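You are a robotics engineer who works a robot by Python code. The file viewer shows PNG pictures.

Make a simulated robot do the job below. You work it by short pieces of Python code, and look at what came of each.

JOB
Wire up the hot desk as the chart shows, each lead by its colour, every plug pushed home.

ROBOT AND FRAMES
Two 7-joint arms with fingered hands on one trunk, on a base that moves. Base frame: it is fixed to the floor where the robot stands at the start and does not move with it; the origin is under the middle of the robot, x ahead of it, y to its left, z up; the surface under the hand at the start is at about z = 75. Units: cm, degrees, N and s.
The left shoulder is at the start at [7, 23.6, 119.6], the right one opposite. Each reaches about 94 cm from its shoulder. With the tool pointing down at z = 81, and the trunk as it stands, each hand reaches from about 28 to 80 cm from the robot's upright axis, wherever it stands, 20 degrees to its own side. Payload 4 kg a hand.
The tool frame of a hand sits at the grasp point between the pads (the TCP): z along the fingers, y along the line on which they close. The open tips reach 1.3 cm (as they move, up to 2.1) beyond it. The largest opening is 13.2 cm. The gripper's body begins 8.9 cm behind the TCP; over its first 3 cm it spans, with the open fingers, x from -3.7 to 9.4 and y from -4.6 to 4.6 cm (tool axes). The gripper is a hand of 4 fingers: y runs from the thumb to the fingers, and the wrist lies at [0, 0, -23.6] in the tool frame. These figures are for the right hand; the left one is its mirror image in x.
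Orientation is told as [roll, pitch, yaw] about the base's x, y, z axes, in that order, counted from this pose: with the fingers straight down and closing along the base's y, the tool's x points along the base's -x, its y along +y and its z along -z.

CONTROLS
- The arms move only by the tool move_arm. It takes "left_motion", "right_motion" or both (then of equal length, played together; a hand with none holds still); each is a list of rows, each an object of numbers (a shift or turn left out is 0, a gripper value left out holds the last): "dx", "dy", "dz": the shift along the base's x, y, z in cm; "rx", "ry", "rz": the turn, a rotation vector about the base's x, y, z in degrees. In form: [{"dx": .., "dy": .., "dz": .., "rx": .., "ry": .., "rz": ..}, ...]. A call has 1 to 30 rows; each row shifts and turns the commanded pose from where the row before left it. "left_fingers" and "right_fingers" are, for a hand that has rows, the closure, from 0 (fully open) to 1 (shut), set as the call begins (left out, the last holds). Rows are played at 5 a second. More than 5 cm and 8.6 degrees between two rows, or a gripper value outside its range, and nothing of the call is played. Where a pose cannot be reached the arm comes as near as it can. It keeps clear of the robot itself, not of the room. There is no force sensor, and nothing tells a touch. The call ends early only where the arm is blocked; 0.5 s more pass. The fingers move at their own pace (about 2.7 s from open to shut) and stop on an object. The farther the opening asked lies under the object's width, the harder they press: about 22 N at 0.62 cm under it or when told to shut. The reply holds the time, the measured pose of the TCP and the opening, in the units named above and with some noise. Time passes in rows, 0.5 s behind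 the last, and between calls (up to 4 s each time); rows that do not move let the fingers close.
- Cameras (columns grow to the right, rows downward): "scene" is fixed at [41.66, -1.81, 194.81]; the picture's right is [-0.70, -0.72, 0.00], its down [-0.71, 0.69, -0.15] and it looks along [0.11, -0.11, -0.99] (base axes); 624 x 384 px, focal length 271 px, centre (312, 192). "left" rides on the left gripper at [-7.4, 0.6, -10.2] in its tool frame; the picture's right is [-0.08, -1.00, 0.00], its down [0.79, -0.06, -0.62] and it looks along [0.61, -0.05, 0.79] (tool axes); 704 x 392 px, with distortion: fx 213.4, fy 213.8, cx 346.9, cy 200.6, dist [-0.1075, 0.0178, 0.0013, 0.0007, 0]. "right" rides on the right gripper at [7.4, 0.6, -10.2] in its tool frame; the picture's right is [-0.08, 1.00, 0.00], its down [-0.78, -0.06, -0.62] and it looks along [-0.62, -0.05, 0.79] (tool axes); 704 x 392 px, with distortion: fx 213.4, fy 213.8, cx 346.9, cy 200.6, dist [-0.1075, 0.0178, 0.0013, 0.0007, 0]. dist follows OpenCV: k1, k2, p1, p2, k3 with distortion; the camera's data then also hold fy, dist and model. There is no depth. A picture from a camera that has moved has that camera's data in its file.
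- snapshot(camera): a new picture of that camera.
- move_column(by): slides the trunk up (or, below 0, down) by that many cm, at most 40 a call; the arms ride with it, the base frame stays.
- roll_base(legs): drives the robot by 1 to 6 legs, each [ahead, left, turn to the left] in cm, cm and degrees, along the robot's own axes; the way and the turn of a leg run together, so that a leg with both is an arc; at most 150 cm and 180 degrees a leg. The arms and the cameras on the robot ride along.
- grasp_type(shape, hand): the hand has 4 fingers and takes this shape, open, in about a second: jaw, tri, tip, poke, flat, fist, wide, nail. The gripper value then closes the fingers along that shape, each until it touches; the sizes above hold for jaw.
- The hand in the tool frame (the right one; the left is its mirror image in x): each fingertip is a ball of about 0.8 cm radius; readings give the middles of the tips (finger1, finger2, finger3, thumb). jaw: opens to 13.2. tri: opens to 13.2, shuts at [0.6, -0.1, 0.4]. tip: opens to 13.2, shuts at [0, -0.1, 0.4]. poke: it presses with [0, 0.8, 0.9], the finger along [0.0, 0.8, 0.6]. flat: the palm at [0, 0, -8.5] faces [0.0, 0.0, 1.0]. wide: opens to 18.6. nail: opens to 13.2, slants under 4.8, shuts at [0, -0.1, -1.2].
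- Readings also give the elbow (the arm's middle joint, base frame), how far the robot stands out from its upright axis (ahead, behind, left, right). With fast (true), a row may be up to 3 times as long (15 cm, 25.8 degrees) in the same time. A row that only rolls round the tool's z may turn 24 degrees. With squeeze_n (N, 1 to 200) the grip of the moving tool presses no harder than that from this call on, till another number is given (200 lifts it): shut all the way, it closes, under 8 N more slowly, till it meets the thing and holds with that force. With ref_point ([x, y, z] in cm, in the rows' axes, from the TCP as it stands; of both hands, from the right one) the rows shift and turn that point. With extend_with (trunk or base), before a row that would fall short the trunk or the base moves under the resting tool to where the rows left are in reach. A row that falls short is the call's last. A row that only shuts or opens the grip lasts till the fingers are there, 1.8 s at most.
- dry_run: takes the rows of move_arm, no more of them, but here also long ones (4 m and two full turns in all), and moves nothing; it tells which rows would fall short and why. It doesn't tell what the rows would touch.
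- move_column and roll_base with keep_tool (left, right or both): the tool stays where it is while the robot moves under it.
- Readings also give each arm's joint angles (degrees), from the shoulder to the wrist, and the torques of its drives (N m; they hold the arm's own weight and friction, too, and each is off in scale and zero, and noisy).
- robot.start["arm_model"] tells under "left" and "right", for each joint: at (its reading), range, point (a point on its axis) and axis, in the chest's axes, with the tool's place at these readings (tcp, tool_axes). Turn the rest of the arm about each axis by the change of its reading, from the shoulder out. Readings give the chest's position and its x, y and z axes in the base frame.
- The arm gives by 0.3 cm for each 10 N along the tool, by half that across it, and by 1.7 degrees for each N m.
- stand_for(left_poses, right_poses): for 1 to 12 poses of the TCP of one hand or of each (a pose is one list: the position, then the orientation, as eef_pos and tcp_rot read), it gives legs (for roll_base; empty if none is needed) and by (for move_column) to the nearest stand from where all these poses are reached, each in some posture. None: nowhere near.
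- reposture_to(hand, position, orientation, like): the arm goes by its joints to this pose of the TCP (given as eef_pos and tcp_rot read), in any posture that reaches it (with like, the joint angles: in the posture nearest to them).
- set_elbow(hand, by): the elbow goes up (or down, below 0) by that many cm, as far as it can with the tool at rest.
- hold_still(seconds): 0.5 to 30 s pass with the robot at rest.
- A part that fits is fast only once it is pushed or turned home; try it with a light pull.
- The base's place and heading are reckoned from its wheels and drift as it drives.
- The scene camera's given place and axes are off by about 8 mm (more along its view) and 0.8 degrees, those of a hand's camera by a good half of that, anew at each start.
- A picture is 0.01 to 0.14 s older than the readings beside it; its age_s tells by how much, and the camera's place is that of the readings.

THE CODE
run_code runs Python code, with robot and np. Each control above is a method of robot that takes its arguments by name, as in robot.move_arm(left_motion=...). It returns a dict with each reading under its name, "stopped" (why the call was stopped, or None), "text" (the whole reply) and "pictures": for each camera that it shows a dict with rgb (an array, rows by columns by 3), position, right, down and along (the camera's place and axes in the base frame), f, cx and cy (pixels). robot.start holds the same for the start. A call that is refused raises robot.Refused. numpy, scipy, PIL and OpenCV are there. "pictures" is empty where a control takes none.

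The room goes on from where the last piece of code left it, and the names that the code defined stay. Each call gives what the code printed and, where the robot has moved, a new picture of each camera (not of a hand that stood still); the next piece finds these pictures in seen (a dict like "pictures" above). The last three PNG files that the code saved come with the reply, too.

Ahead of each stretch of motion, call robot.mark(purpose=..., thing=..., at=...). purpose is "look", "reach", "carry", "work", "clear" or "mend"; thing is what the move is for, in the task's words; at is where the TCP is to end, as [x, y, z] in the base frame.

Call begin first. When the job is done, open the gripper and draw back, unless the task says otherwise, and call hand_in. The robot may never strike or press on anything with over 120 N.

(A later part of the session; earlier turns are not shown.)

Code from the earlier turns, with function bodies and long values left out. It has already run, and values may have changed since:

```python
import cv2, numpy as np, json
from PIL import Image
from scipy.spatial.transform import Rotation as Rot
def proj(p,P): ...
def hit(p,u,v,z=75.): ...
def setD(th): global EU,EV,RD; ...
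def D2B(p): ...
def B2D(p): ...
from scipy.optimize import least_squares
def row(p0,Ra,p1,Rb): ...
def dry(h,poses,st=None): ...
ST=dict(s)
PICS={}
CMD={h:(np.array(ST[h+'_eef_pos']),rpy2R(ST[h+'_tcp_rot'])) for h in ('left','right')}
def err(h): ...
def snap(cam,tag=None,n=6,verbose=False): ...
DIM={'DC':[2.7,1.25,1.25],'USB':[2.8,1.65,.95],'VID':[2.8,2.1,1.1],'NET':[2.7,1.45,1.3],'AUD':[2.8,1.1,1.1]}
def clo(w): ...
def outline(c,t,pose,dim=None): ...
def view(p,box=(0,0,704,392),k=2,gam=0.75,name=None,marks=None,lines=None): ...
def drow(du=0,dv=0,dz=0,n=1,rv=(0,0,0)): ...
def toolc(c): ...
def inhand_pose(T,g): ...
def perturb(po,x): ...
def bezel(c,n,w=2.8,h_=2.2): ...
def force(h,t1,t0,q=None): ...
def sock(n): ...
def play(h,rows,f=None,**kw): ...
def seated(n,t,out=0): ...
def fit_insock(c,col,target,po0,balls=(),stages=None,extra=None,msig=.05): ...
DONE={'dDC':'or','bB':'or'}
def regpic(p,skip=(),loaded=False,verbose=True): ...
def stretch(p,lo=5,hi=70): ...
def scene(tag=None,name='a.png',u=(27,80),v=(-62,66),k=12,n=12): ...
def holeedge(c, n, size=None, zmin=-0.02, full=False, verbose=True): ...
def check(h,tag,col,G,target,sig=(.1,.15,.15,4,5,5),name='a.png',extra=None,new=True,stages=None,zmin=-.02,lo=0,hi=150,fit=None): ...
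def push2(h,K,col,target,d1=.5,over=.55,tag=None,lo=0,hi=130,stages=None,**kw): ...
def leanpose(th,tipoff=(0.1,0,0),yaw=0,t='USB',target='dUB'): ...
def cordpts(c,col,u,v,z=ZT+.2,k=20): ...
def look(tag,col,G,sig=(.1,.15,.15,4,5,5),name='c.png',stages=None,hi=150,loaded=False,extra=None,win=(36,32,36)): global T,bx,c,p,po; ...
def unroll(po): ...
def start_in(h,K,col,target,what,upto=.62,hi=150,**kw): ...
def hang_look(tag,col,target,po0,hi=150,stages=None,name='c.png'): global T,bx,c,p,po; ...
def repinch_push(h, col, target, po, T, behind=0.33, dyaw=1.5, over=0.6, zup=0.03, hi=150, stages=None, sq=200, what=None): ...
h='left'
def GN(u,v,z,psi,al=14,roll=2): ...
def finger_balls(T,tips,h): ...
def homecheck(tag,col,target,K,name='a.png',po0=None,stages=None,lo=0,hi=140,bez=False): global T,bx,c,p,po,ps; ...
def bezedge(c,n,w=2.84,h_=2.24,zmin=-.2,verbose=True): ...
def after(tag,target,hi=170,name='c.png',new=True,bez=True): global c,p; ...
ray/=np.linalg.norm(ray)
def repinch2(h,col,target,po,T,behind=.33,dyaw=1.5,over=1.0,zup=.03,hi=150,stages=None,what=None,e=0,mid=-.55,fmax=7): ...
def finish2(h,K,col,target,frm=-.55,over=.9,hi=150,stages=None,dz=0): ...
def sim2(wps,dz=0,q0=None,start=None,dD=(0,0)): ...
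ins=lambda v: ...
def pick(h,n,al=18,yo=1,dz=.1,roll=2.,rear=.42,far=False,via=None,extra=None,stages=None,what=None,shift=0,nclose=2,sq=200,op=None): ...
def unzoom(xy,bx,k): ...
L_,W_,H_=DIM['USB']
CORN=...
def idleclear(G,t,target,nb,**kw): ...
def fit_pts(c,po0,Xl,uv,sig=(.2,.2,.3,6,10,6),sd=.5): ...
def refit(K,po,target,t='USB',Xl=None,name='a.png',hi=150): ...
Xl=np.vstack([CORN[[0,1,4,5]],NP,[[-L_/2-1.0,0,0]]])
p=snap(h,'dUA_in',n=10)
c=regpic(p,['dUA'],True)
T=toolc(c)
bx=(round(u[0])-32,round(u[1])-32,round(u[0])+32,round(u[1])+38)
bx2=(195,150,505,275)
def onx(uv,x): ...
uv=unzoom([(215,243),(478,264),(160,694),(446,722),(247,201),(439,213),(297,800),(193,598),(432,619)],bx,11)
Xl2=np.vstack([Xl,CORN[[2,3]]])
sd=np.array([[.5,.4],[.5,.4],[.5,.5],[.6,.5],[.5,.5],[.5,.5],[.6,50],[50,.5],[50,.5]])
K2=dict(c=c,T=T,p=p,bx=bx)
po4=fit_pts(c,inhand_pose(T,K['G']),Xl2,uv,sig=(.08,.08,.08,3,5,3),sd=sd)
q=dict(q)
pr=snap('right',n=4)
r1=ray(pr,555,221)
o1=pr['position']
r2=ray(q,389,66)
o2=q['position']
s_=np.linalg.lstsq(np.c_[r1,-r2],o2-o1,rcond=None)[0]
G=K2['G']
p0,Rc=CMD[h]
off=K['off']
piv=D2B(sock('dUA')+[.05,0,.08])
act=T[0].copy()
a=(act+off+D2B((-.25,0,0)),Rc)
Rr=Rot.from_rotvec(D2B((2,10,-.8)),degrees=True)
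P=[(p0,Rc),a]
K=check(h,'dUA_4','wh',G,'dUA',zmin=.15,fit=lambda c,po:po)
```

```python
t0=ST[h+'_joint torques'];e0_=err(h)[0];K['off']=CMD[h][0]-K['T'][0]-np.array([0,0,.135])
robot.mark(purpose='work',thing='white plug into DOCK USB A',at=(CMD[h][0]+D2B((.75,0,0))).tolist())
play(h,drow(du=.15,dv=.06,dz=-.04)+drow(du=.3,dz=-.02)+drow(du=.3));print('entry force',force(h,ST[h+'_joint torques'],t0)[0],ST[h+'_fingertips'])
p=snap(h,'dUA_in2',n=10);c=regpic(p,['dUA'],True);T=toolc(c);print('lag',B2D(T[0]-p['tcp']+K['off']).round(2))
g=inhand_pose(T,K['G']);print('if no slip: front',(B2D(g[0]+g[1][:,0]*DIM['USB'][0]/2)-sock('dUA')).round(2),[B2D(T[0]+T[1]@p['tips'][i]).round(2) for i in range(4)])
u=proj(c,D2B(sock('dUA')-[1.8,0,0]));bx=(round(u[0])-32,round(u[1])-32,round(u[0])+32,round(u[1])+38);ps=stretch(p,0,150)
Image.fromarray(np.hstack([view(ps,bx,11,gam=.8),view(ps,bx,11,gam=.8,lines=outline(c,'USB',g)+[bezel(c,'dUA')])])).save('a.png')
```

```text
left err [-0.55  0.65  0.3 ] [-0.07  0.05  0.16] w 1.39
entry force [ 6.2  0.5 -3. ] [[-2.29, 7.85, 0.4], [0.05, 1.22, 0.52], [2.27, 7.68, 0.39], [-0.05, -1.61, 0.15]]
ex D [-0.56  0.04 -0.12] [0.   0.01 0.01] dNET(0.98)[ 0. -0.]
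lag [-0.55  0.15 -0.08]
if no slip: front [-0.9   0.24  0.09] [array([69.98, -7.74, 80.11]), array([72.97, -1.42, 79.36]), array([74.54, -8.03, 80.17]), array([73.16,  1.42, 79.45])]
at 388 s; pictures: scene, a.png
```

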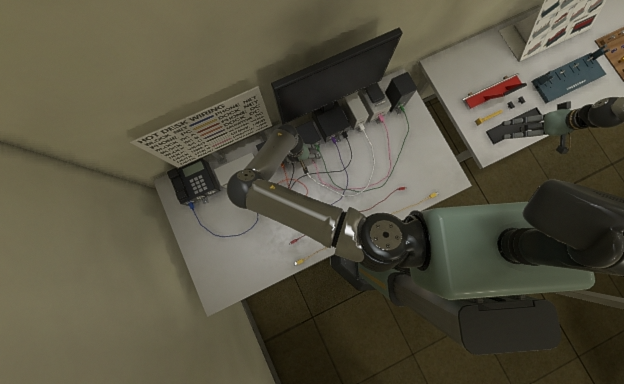

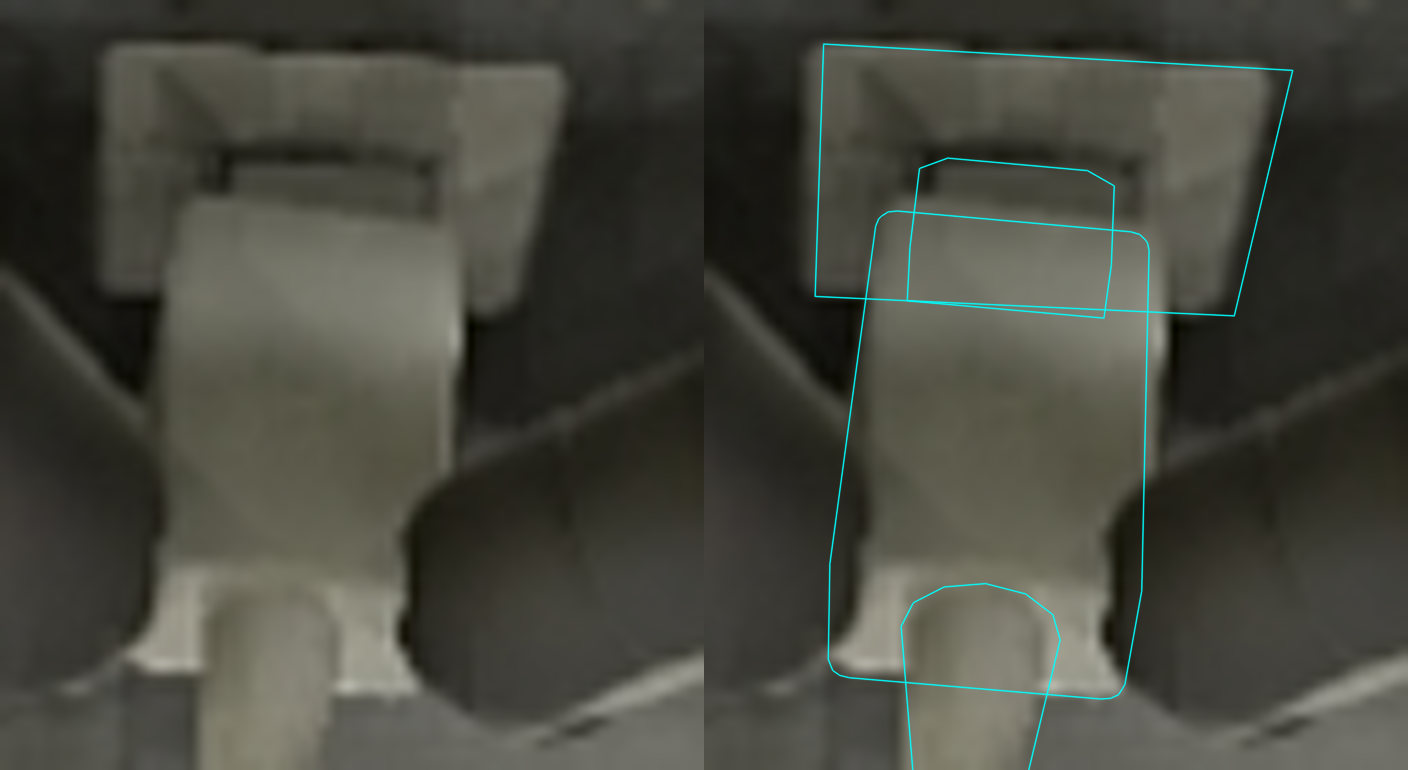

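```python
for tag in('dUA_2','dUA_in','dUA_4','dUA_in2'):
    p=PICS[tag];c=regpic(p,['dUA'],True);o=bezedge(c,'dUA');c['position']=c['position']-D2B((0,o[0],o[1]));T=toolc(c)
    print(tag,[B2D(T[0]+T[1]@p['tips'][i]).round(2) for i in range(1,4)],'cmd',B2D(p['tcp']).round(2),'T',B2D(T[0]).round(2))
ls=outline(c,'VID',seated('dVID','VID'))+outline(c,'USB',seated('dUB','USB'))+outline(c,'AUD',seated('dAUD','AUD'))+[bezel(c,'dUA')]
Image.fromarray(np.vstack([view(stretch(p,0,130),bx2,5,gam=.6),view(stretch(p,0,130),bx2,5,gam=.6,lines=ls)])).save('a.png')
```

```text
ex D [-0.25 -0.31 -0.06] [-0.  0. -0.] dNET(0.98)[-0. -0.]
dUA bezel offset [-0.126 -0.001] size -0.008 res 0.006
dUA_2 [array([72.48, -1.68, 79.28]), array([74.08, -8.09, 80.71]), array([72.76,  1.36, 79.23])] cmd [72.67 -0.66 79.36] T [72.48 -0.29 79.66]
ex D [-0.64 -0.08 -0.09] [-0. -0. -0.] dNET(0.98)[-0.  0.]
dUA bezel offset [-0.013  0.028] size -0.019 res 0.006
dUA_in [array([72.92, -1.65, 78.97]), array([74.53, -8.3 , 80.36]), array([73.05,  1.21, 79.  ])] cmd [73.49 -0.85 79.1 ] T [72.91 -0.37 79.34]
ex D [-0.01 -0.09 -0.04] [-0. -0. -0.] dNET(0.98)[-0.  0.]
dUA bezel offset [0.03  0.139] size -0.034 res 0.005
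dUA_4 [array([72.78, -1.65, 79.37]), array([74.4 , -8.39, 80.19]), array([72.94,  1.2 , 79.46])] cmd [72.8  -0.8  79.58] T [72.84 -0.38 79.77]
ex D [-0.56  0.04 -0.12] [0.   0.01 0.01] dNET(0.98)[ 0. -0.]
dUA bezel offset [0.102 0.031] size -0.035 res 0.004
dUA_in2 [array([72.97, -1.53, 79.33]), array([74.54, -8.13, 80.14]), array([73.16,  1.32, 79.42])] cmd [73.55 -0.74 79.52] T [73.04 -0.26 79.73]
at 388 s; pictures: a.png
```

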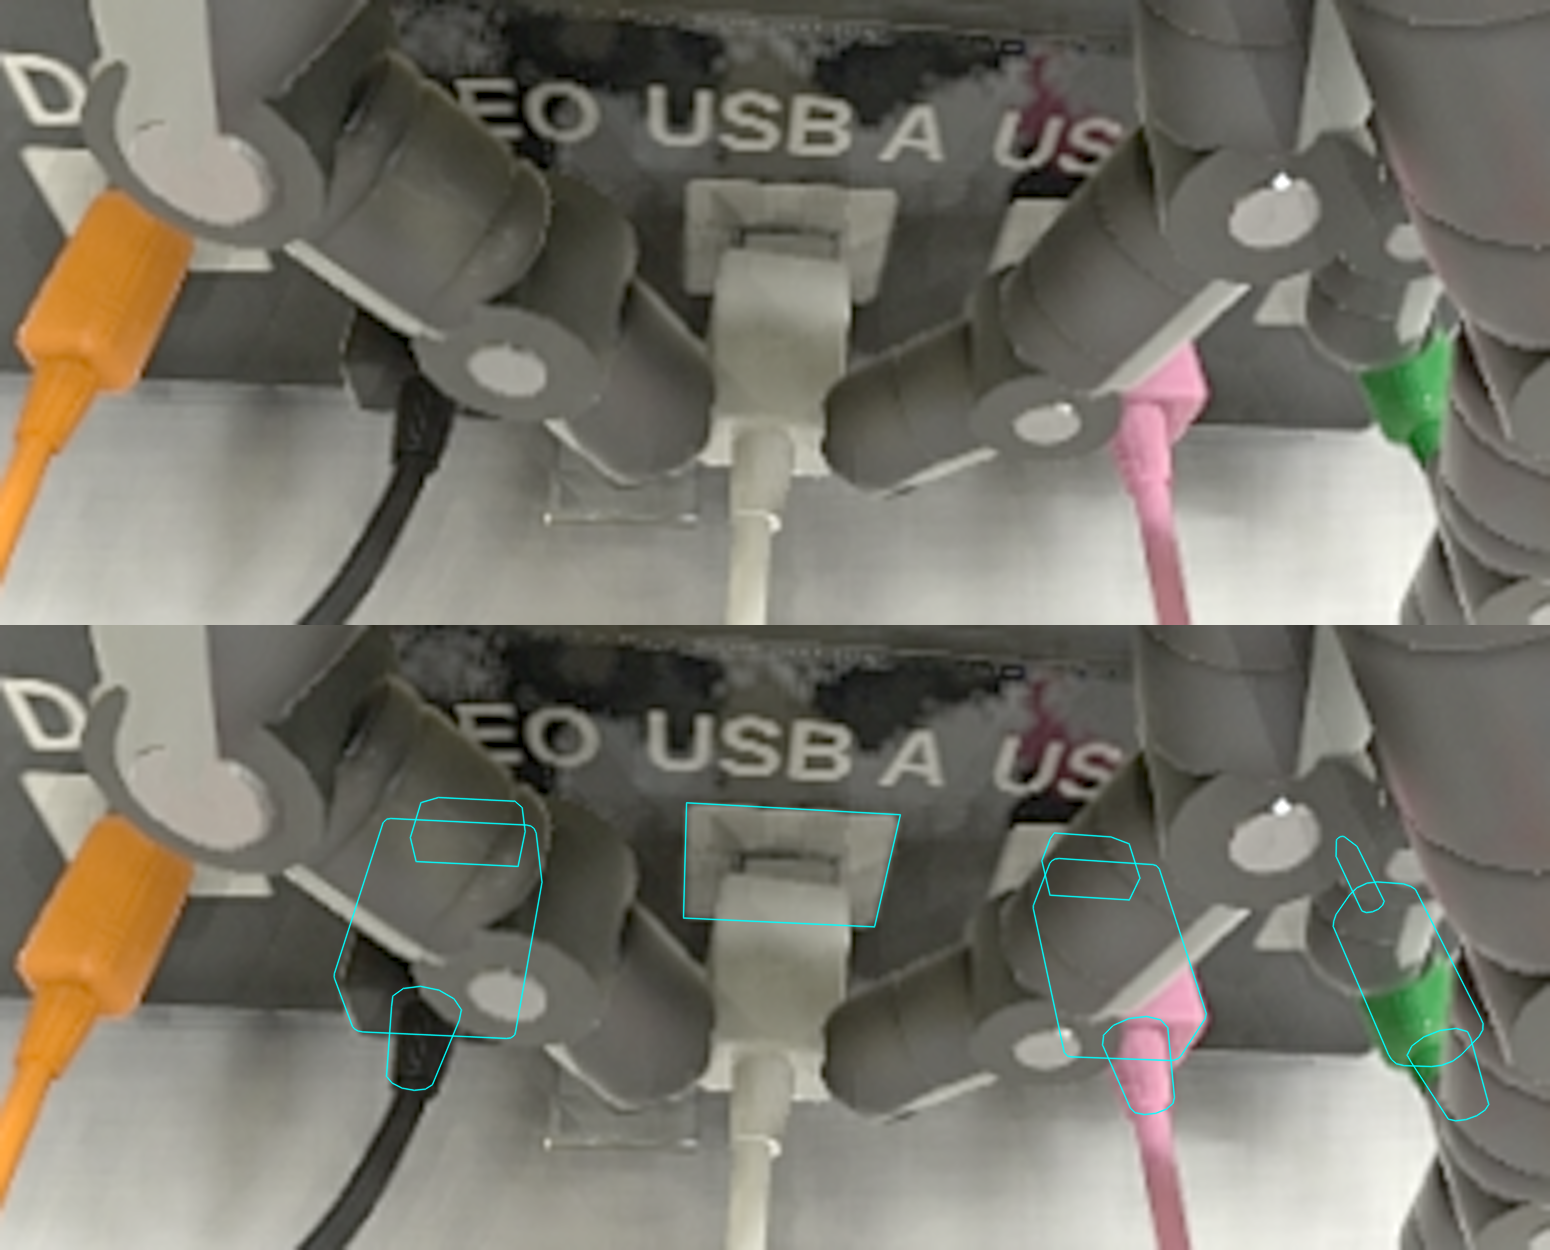

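```python
def inlook(tag,target,G,t='USB',name='a.png'):
    global p,c,T,bx,g
    p=snap(h,tag,n=10);c=regpic(p,[target],True);o=bezedge(c,target);c['position']=c['position']-D2B((0,o[0],o[1]));T=toolc(c);print('cmd',B2D(p['tcp']).round(2),'T',B2D(T[0]).round(2))
    g=inhand_pose(T,G);print('if no slip: front',(B2D(g[0]+g[1][:,0]*DIM[t][0]/2)-sock(target)).round(2),[B2D(T[0]+T[1]@p['tips'][i]).round(2) for i in range(4)])
    u=proj(c,D2B(sock(target)-[1.8,0,0]));bx=(round(u[0])-32,round(u[1])-32,round(u[0])+32,round(u[1])+38);ps=stretch(p,0,130)
    Image.fromarray(np.hstack([view(ps,bx,11,gam=.8),view(ps,bx,11,gam=.8,lines=outline(c,t,g)+[bezel(c,target)])])).save(name)
play(h,drow(du=-.1,dv=-.12,dz=.15)+drow(du=.05,dv=-.12,dz=.17)+drow(du=.2));print('entry force',force(h,ST[h+'_joint torques'],t0)[0],ST[h+'_fingertips'])
inlook('dUA_in3','dUA',K['G'])
```

```text
left err [-0.57  0.68  0.05] [0.34 0.11 0.27] w 1.39
entry force [ 7.  -0.7  0.6] [[-2.29, 7.85, 0.4], [0.05, 1.22, 0.52], [2.36, 7.61, 0.48], [-0.05, -1.61, 0.15]]
ex D [-0.64  0.06 -0.22] [0.   0.01 0.01] dNET(0.98)[ 0. -0.]
dUA bezel offset [0.013 0.055] size -0.032 res 0.007
cmd [73.7  -0.98 79.84] T [73.11 -0.39 79.92]
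if no slip: front [-0.83  0.03  0.25] [array([70.1 , -7.99, 80.23]), array([73.05, -1.65, 79.52]), array([74.75, -8.19, 80.18]), array([73.22,  1.2 , 79.62])]
at 389 s; pictures: scene, a.png
```

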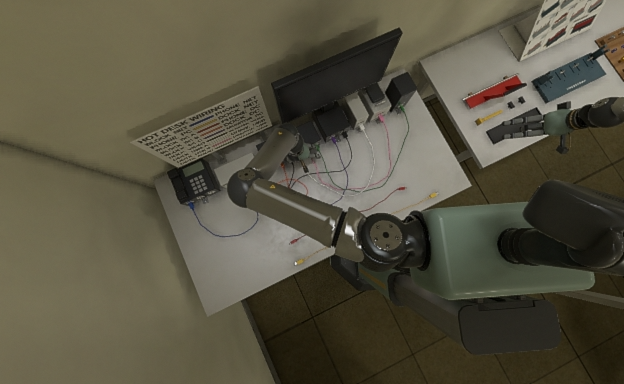

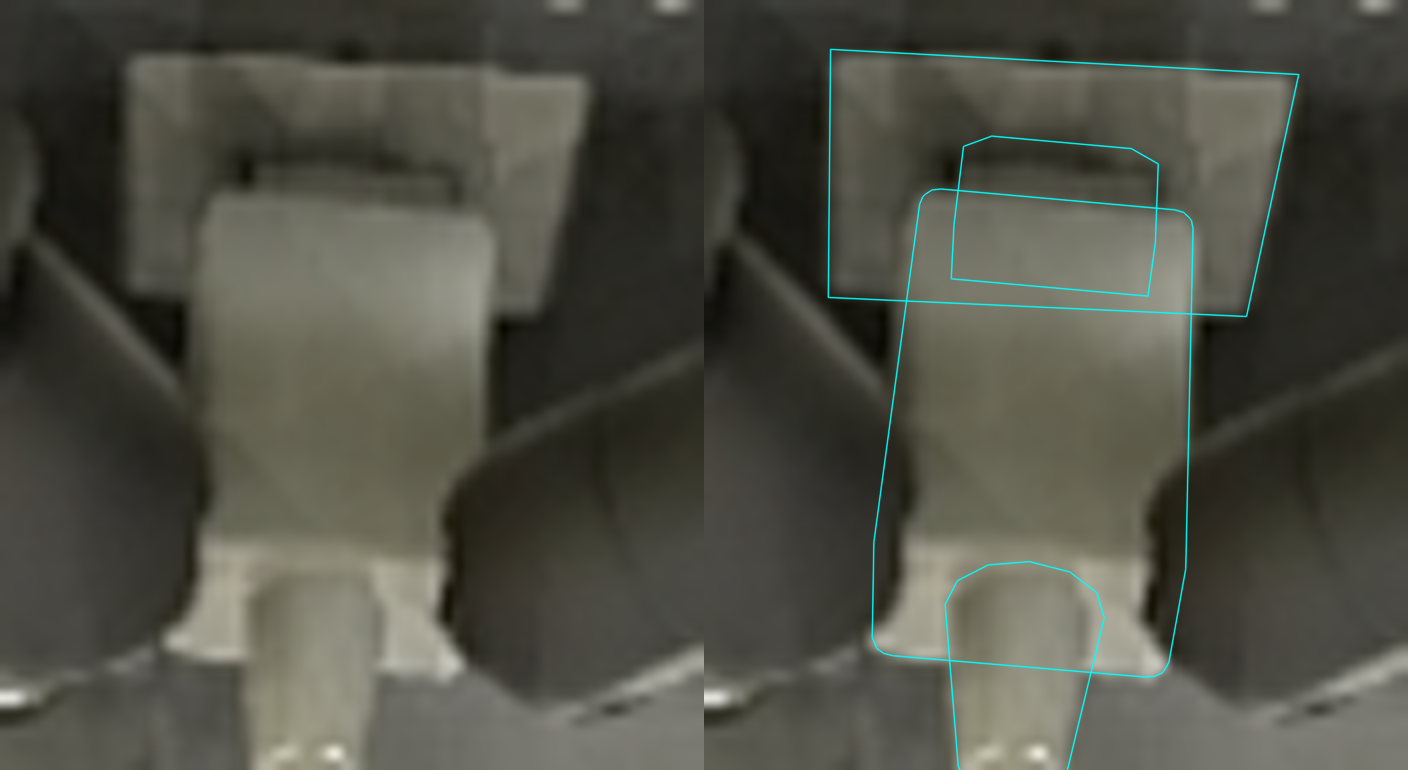

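```python
play(h,drow(du=.22,dv=-.04)+drow(du=.22,dv=-.04));print('entry force',force(h,ST[h+'_joint torques'],t0)[0],ST[h+'_fingertips'])
inlook('dUA_in4','dUA',K['G'])
```

```text
left err [-0.9   0.72  0.2 ] [0.36 0.31 0.27] w 1.39
entry force [12.  -0.6 -2. ] [[-2.29, 7.85, 0.4], [0.05, 1.22, 0.52], [2.33, 7.68, 0.43], [-0.05, -1.61, 0.15]]
ex D [-0.84  0.14 -0.21] [0.   0.   0.01] dNET(0.99)[ 0. -0.]
dUA bezel offset [0.051 0.044] size -0.033 res 0.008
cmd [74.14 -1.06 79.84] T [73.35 -0.43 79.95]
if no slip: front [-0.59 -0.02  0.27] [array([70.33, -8.04, 80.25]), array([73.29, -1.7 , 79.55]), array([74.95, -8.3 , 80.25]), array([73.45,  1.15, 79.65])]
at 390 s; pictures: scene, a.png
```

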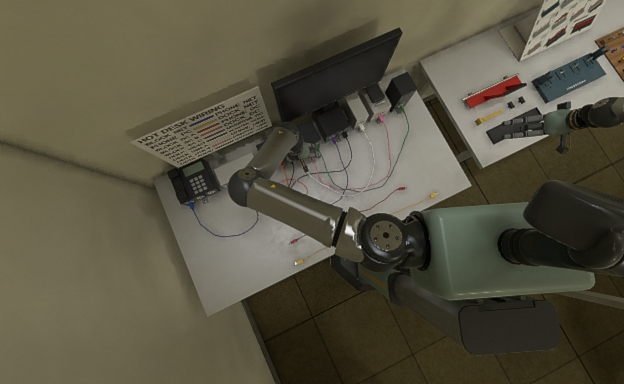

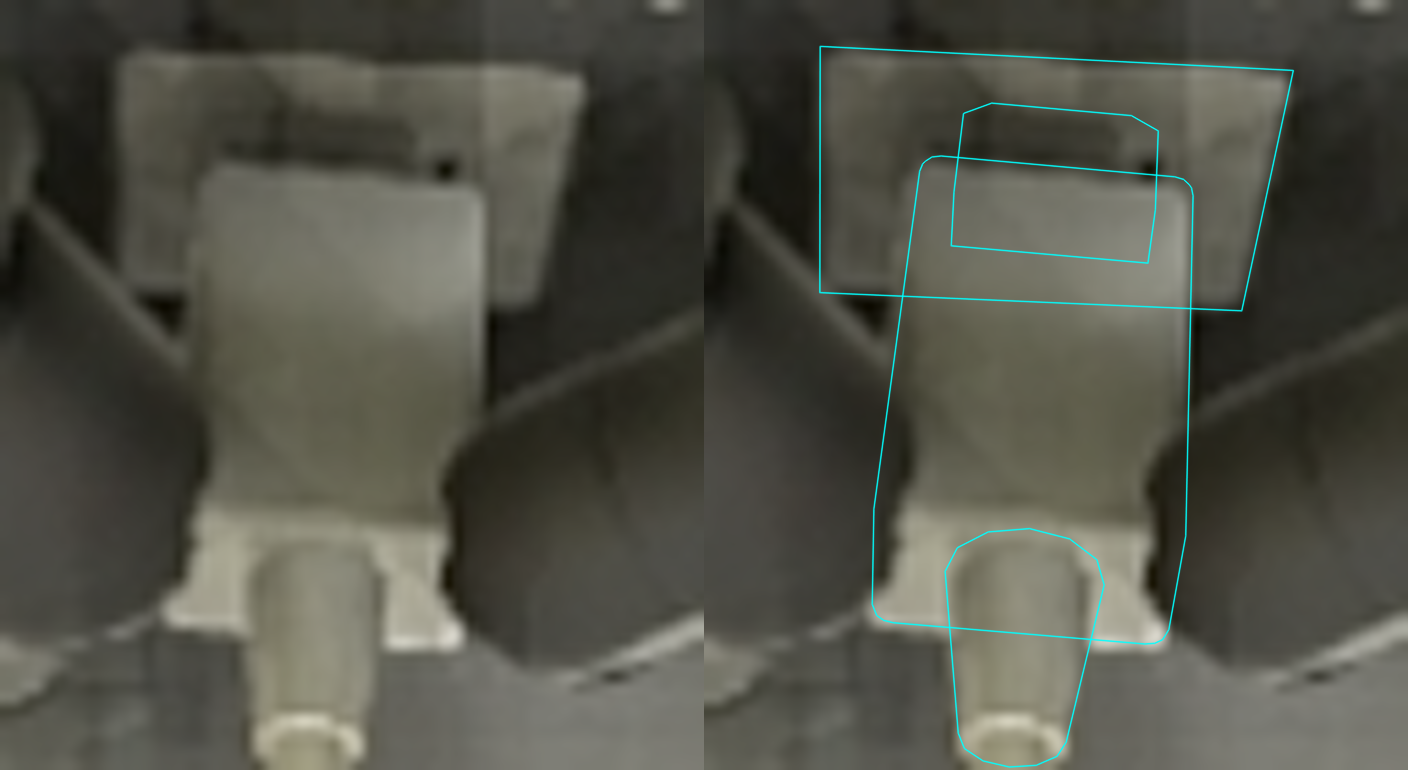

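```python
play(h,drow(du=-.78,dv=.1,dz=-.08))
robot.mark(purpose='work',thing='white plug into DOCK USB A',at=(CMD[h][0]+D2B((-1.15,0,-.2))).tolist())
play(h,drow(dv=-.1,dz=.08)+drow(du=-.25,dz=.05)+drow(du=-.45,rv=(-1,-5,0))+drow(du=-.45,dz=-.25,dv=.05,rv=(-1,-5,0)),clo(2.05))
p=snap(h,'wh_hang',n=12);c=regpic(p,['dUA'],True);o=bezedge(c,'dUA');c['position']=c['position']-D2B((0,o[0],o[1]));T=toolc(c)
print([B2D(T[0]+T[1]@p['tips'][i]).round(2) for i in range(4)])
u=proj(c,D2B(sock('dUA')-[1.8,0,.2]));bx=(round(u[0])-32,round(u[1])-40,round(u[0])+32,round(u[1])+32);ps=stretch(p,0,130)
po,m=fit_insock(c,'wh','dUA',leanpose(6,(.55,0,0),-1,'USB','dUA'),finger_balls(T,p['tips'],h))
Image.fromarray(np.hstack([view(ps,bx,11,gam=.8),view(ps,bx,11,gam=.8,lines=outline(c,'USB',po)+[bezel(c,'dUA')],marks=m)])).save('a.png')
```

```text
left err [-0.21  0.6   0.15] [ 0.12 -0.07  0.47] w 1.39
left err [-0.19  0.54  0.35] [ 0.31 -0.14  0.13] w 1.97
ex D [-0.19 -0.18 -0.08] [0.   0.   0.01] dNET(0.98)[ 0. -0.]
dUA bezel offset [-0.003 -0.007] size -0.02 res 0.006
[array([68.89, -8.68, 80.29]), array([71.96, -2.26, 79.63]), array([73.4 , -9.06, 81.09]), array([72.33,  1.16, 79.45])]
dUA (array([74.63, -0.62, 78.83]), 'yaw -1.3 down -17.0 roll -1.5') front-sock [-0.15 -0.06 -0.08] +- 0.12 bias -0.05 n 78 res 0.36
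at 392 s; pictures: scene, left, a.png
```

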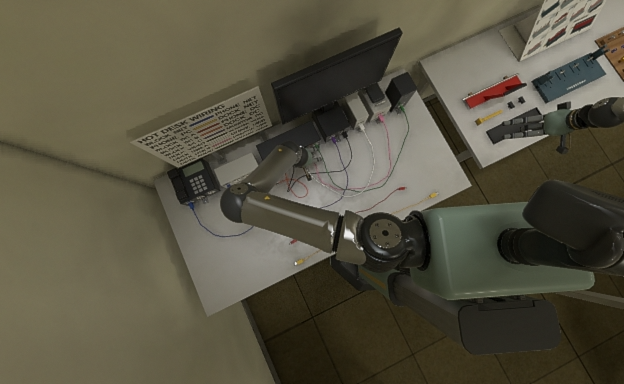

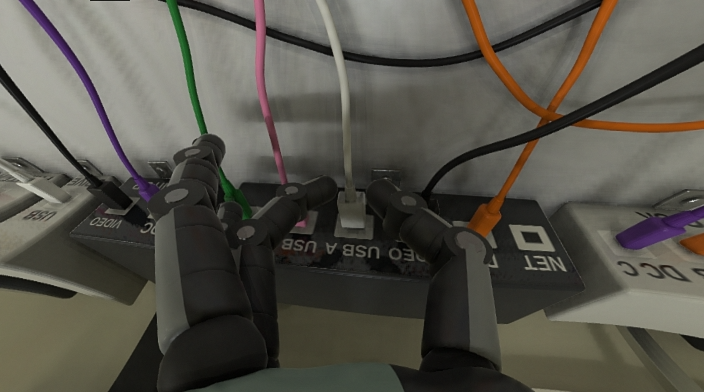

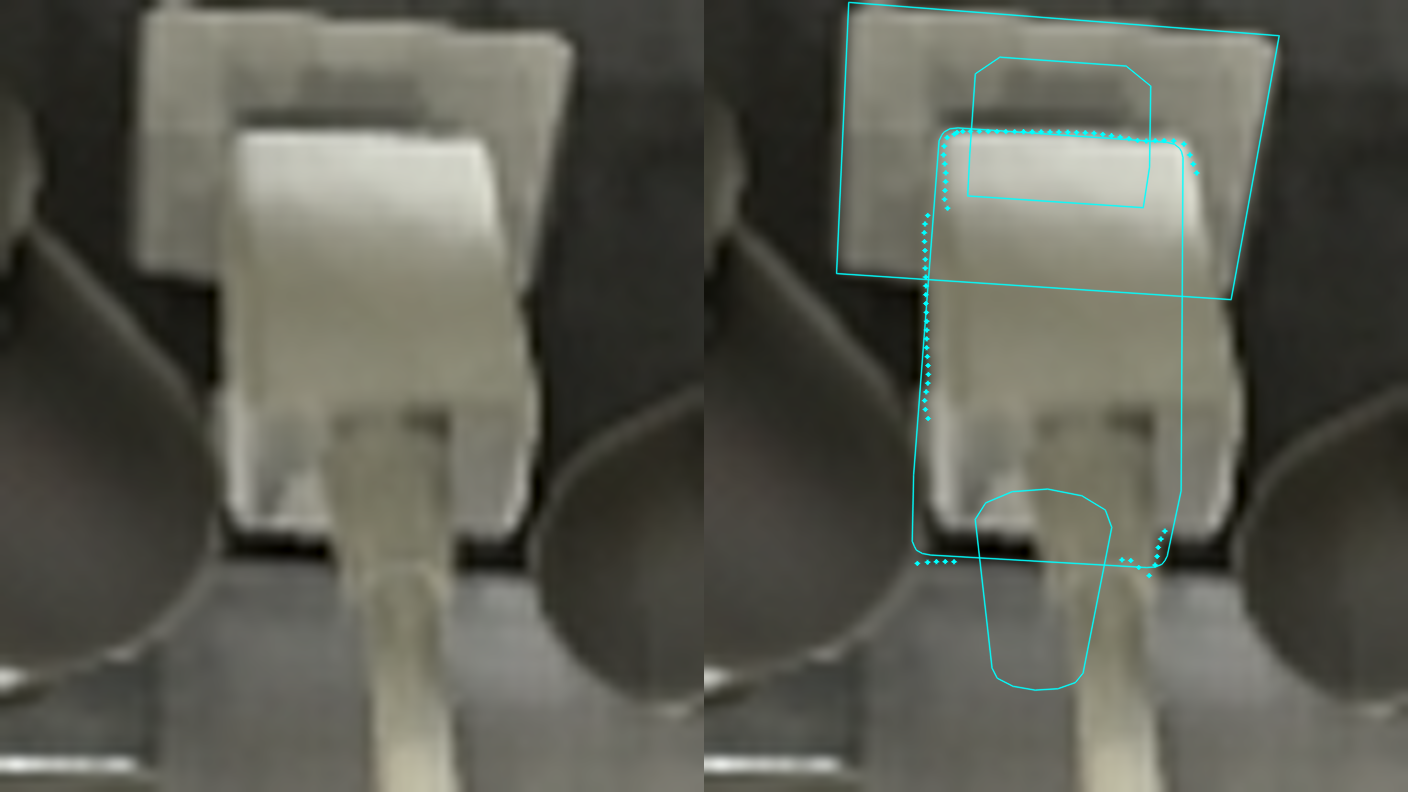

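```python
uv=unzoom([(243,133),(480,143),(237,521),(518,531),(400,600),(238,398),(534,408)],bx,11)
Xl3=np.vstack([CORN[[0,1,4,5]],[[-L_/2-1.0,0,0]],CORN[[2,3]]]);sd=np.array([[.4,.4],[.4,.4],[.6,.5],[.6,.5],[.6,3],[.9,.6],[.6,.6]])
def fit_pts_sock(c,po0,Xl,uv,sd,target):
    sig=np.array([.4,.4,.4,4,10,10])
    def f(y):
        po=perturb(po0,y);a=B2D(po[1][:,0]);d=B2D(po[0])-sock(target);mouth=d+a*(.15-d[0])/a[0]
        return np.r_[y/sig,mouth[1:]/.05,((proj(c,po[0]+Xl@po[1].T)-uv)/sd).ravel()]
    r=least_squares(f,np.zeros(6),x_scale=sig);print((r.fun[8:].reshape(-1,2)*sd).round(1).tolist(),np.sqrt(np.diag(np.linalg.inv(r.jac.T@r.jac))).round(2));return perturb(po0,r.x)
po5=fit_pts_sock(c,leanpose(4,(.55,0,0),4,'USB','dUA'),Xl3,uv,sd,'dUA')
K2=dict(c=c,T=T,p=p,bx=bx);refit(K2,po5,'dUA',Xl=Xl3,hi=130)
```

```text
[[-0.1, -0.2], [0.1, -0.2], [-0.9, -0.3], [1.3, 0.2], [0.1, 0.5], [-1.8, 0.1], [0.6, 0.3]] [0.08 0.02 0.07 1.19 1.06 0.55]
(array([74.21, -0.7 , 79.33]), 'yaw 2.8 down -0.1 roll -0.2') front-sock [-0.51 -0.05  0.05] tip-sock [ 0.49 -0.    0.05]
tips in plug frame (from front) [array([-3.65, -1.45,  0.29]), array([-3.11,  1.95,  0.13])]
at 392 s; pictures: a.png
```

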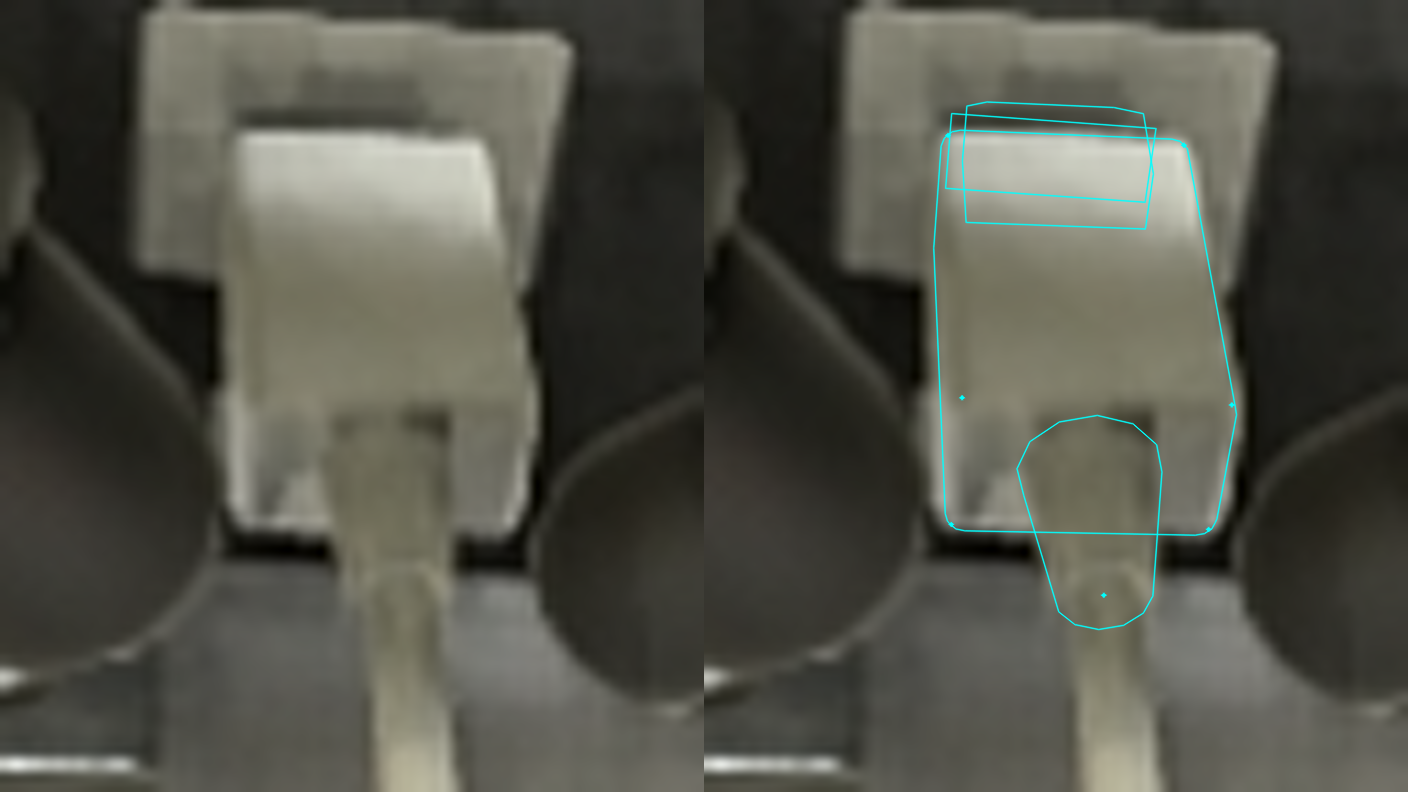

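```python
K=repinch_push(h,'wh','dUA',po5,T,behind=.62,dyaw=4,over=.9,zup=.03,what='white plug into DOCK USB A')
inlook('dUA_home1','dUA',K['G'],name='b.png')
```

```text
to go 0.51 offset [-0.51 -0.23  0.04]
left err [-0.24  0.35  0.38] [ 0.32 -0.02 -0.08] w 2.0
left err [-0.18  0.38  0.06] [ 0.12 -0.21  0.59] w 0.57
[[-2.25, 8.96, -0.26], [-0.03, 0.49, 0.39], [2.32, 8.92, -0.08], [-0.02, -1.15, 0.24]]
left err [-1.19  0.5   0.  ] [0.24 0.59 0.2 ] w 0.52
home force [17.5  4.1 -3.9] [[-2.24, 7.77, 0.39], [0.02, 0.61, 0.44], [2.23, 8.47, 0.14], [-0.02, -1.15, 0.24]]
ex D [-1.19 -0.03 -0.29] [-0.  0.  0.] dNET(0.98)[ 0. -0.]
lag [-0.99  0.15 -0.22]
if no slip: front [-0.1   0.15 -0.26]
dUA (array([74.53, -0.41, 79.39]), 'yaw -3.7 down 2.9 roll 0.4') front-sock [-0.2   0.09  0.03] +- 0.1 bias -0.37 n 74 res 0.12
tips in plug frame (from front) [array([-3.11, -0.75, -0.32]), array([-3.22,  1.02, -0.34]), array([-0.94, -8.43,  1.39]), array([-5.24, -7.94,  0.03])]
ex D [-1.19 -0.03 -0.29] [-0.  0.  0.] dNET(0.98)[ 0. -0.]
dUA bezel offset [0.053 0.003] size -0.024 res 0.004
cmd [73.74 -0.89 79.44] T [72.61 -0.43 79.51]
if no slip: front [-0.1   0.09 -0.26] [array([70.11, -8.13, 79.57]), array([72.68, -1.09, 79.15]), array([74.43, -8.92, 80.7 ]), array([72.69,  0.68, 79.14])]
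at 396 s; pictures: scene, left, a.png, b.png
```

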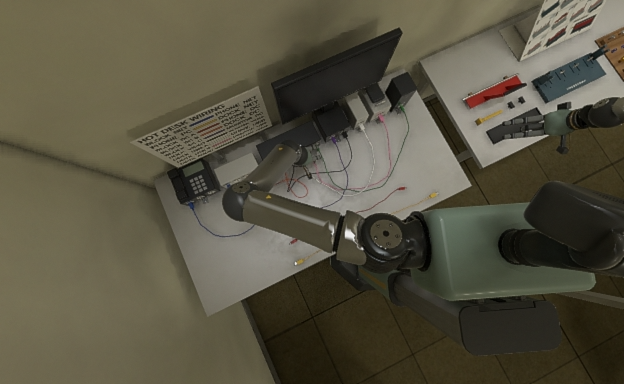

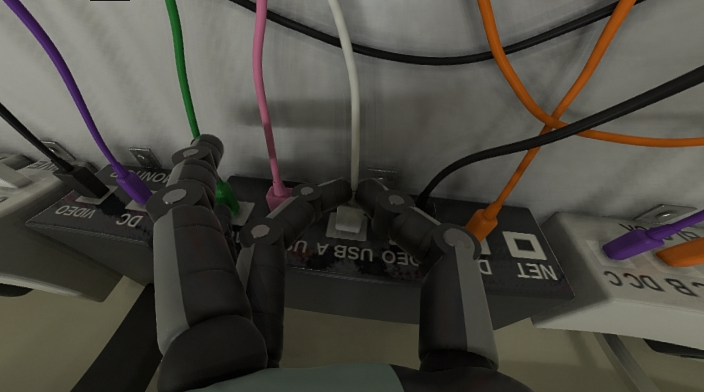

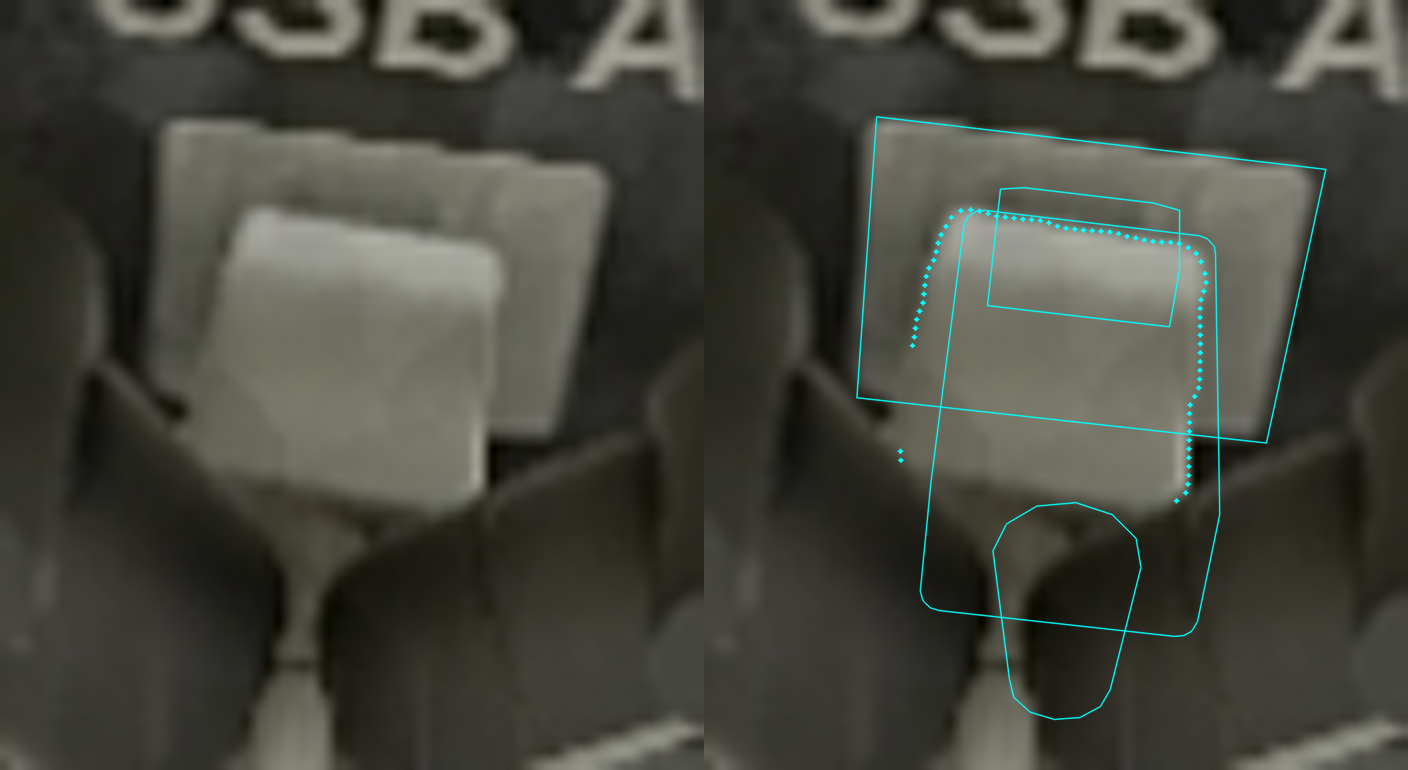

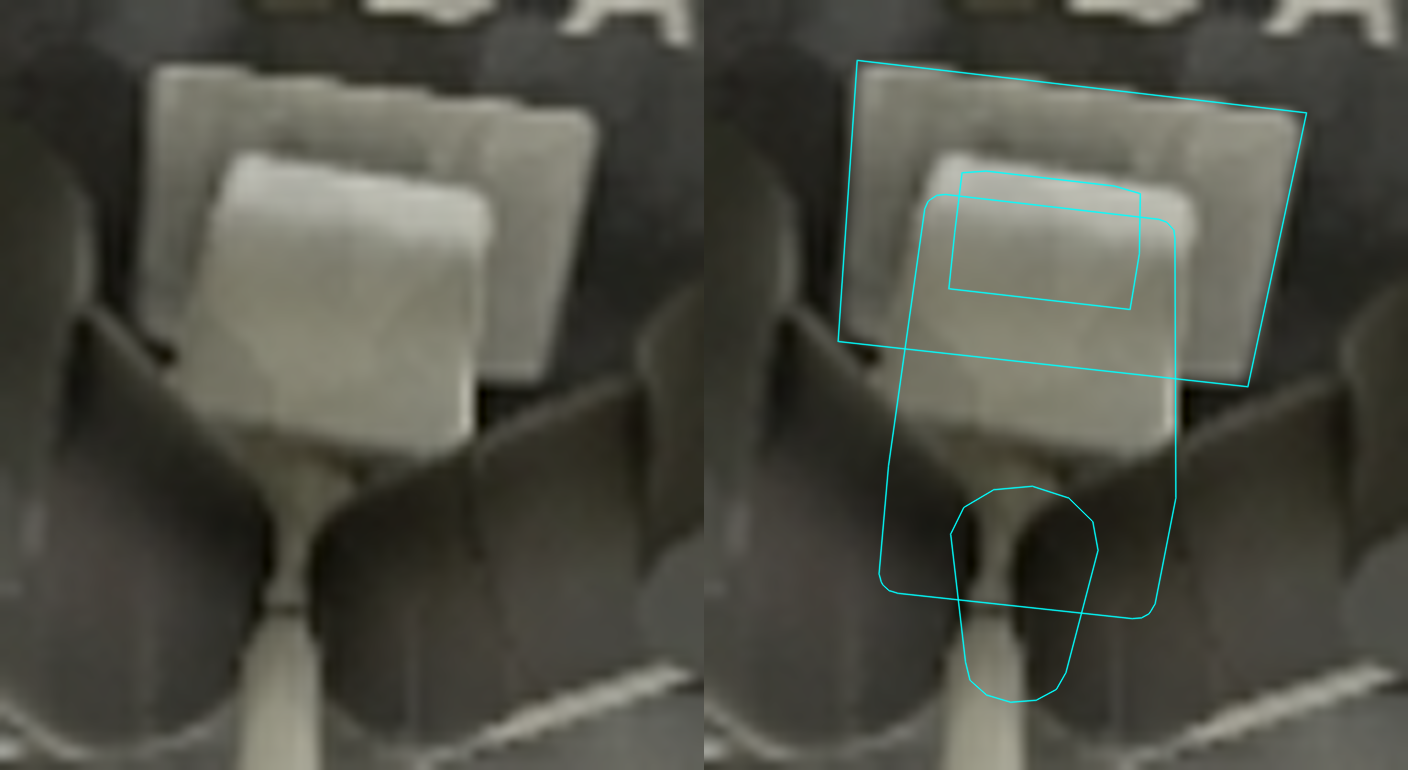

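```python
play(h,drow(dv=-.2,dz=.06)+drow(dv=-.2,dz=.06));print('force',force(h,ST[h+'_joint torques'],K['t0'])[0])
inlook('dUA_home2','dUA',K['G'],name='b.png')
ps=stretch(p,0,130);Image.fromarray(np.hstack([view(ps,bx,11,gam=.8),view(ps,bx,11,gam=.8,lines=outline(c,'USB',seated('dUA','USB'))+[bezel(c,'dUA')])])).save('b.png')
```

```text
left err [-1.18  0.73  0.12] [0.34 0.59 0.42] w 0.52
force [17.3  2.6 -1.9]
ex D [-1.22  0.08 -0.35] [0.   0.   0.01] dNET(0.98)[ 0. -0.]
dUA bezel offset [-0.039  0.014] size -0.017 res 0.006
cmd [73.74 -1.29 79.56] T [72.58 -0.63 79.56]
if no slip: front [-0.13 -0.09 -0.21] [array([70.12, -8.34, 79.61]), array([72.65, -1.29, 79.2 ]), array([74.53, -8.46, 80.53]), array([72.65,  0.48, 79.2 ])]
at 396 s; pictures: scene, b.png
```

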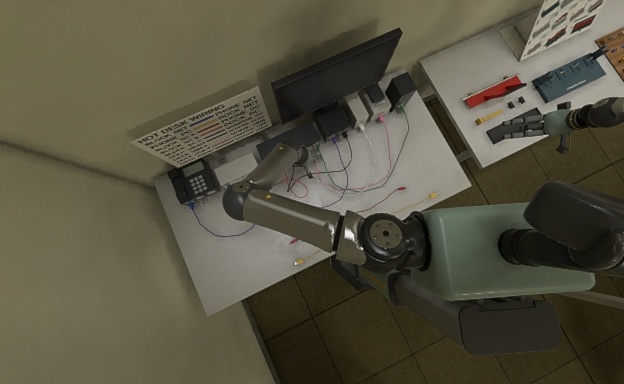

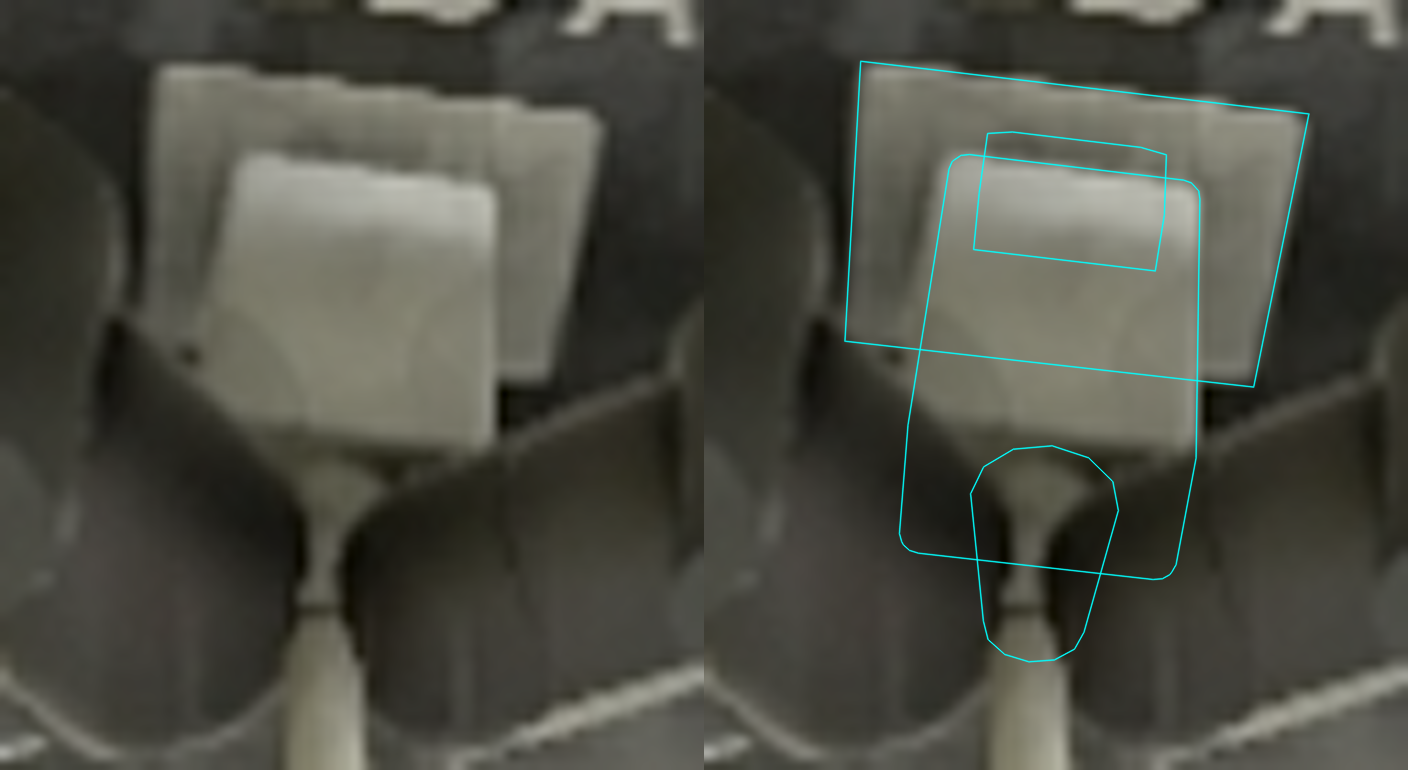

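```python
DONE['dUA']='wh'
p0,R_=CMD[h];a=(p0+D2B((-1.05,.15,-.1)),R_);a2=(a[0]+D2B((-.6,0,.7)),R_);b=(a[0]+D2B((-2.0,0,2.2)),R_)
play(h,[row(p0,R_,*a)])
robot.mark(purpose='clear',thing='white plug in DOCK USB A',at=b[0].tolist())
play(h,drow(n=1)+[row(*a,*a2),row(*a2,*b)],clo(2.0))
after('dUA_after','dUA',hi=140)
q=scene('s_ua','a.png',u=(27,80),v=(-62,50),k=14)
```

```text
left err [-0.2   0.51  0.03] [ 0.12 -0.21  0.49] w 0.51
left err [-0.17  0.5   0.12] [ 0.12 -0.21  0.29] w 2.08
ex D [-0.18 -0.07 -0.25] [-0.03  0.05 -0.01] dNET(0.99)[ 0.  -0.1] bA(0.98)[-0.  0.]
dUA bezel offset [0.044 0.036] size -0.034 res 0.005
dUA (array([74.59, -0.57, 79.35]), 'yaw -0.4 down 1.8 roll 0.4') front-sock [-0.14  0.    0.02] +- 0.08 bias -0.28 n 107 res 0.13
at 399 s; pictures: scene, left, c.png, a.png
```

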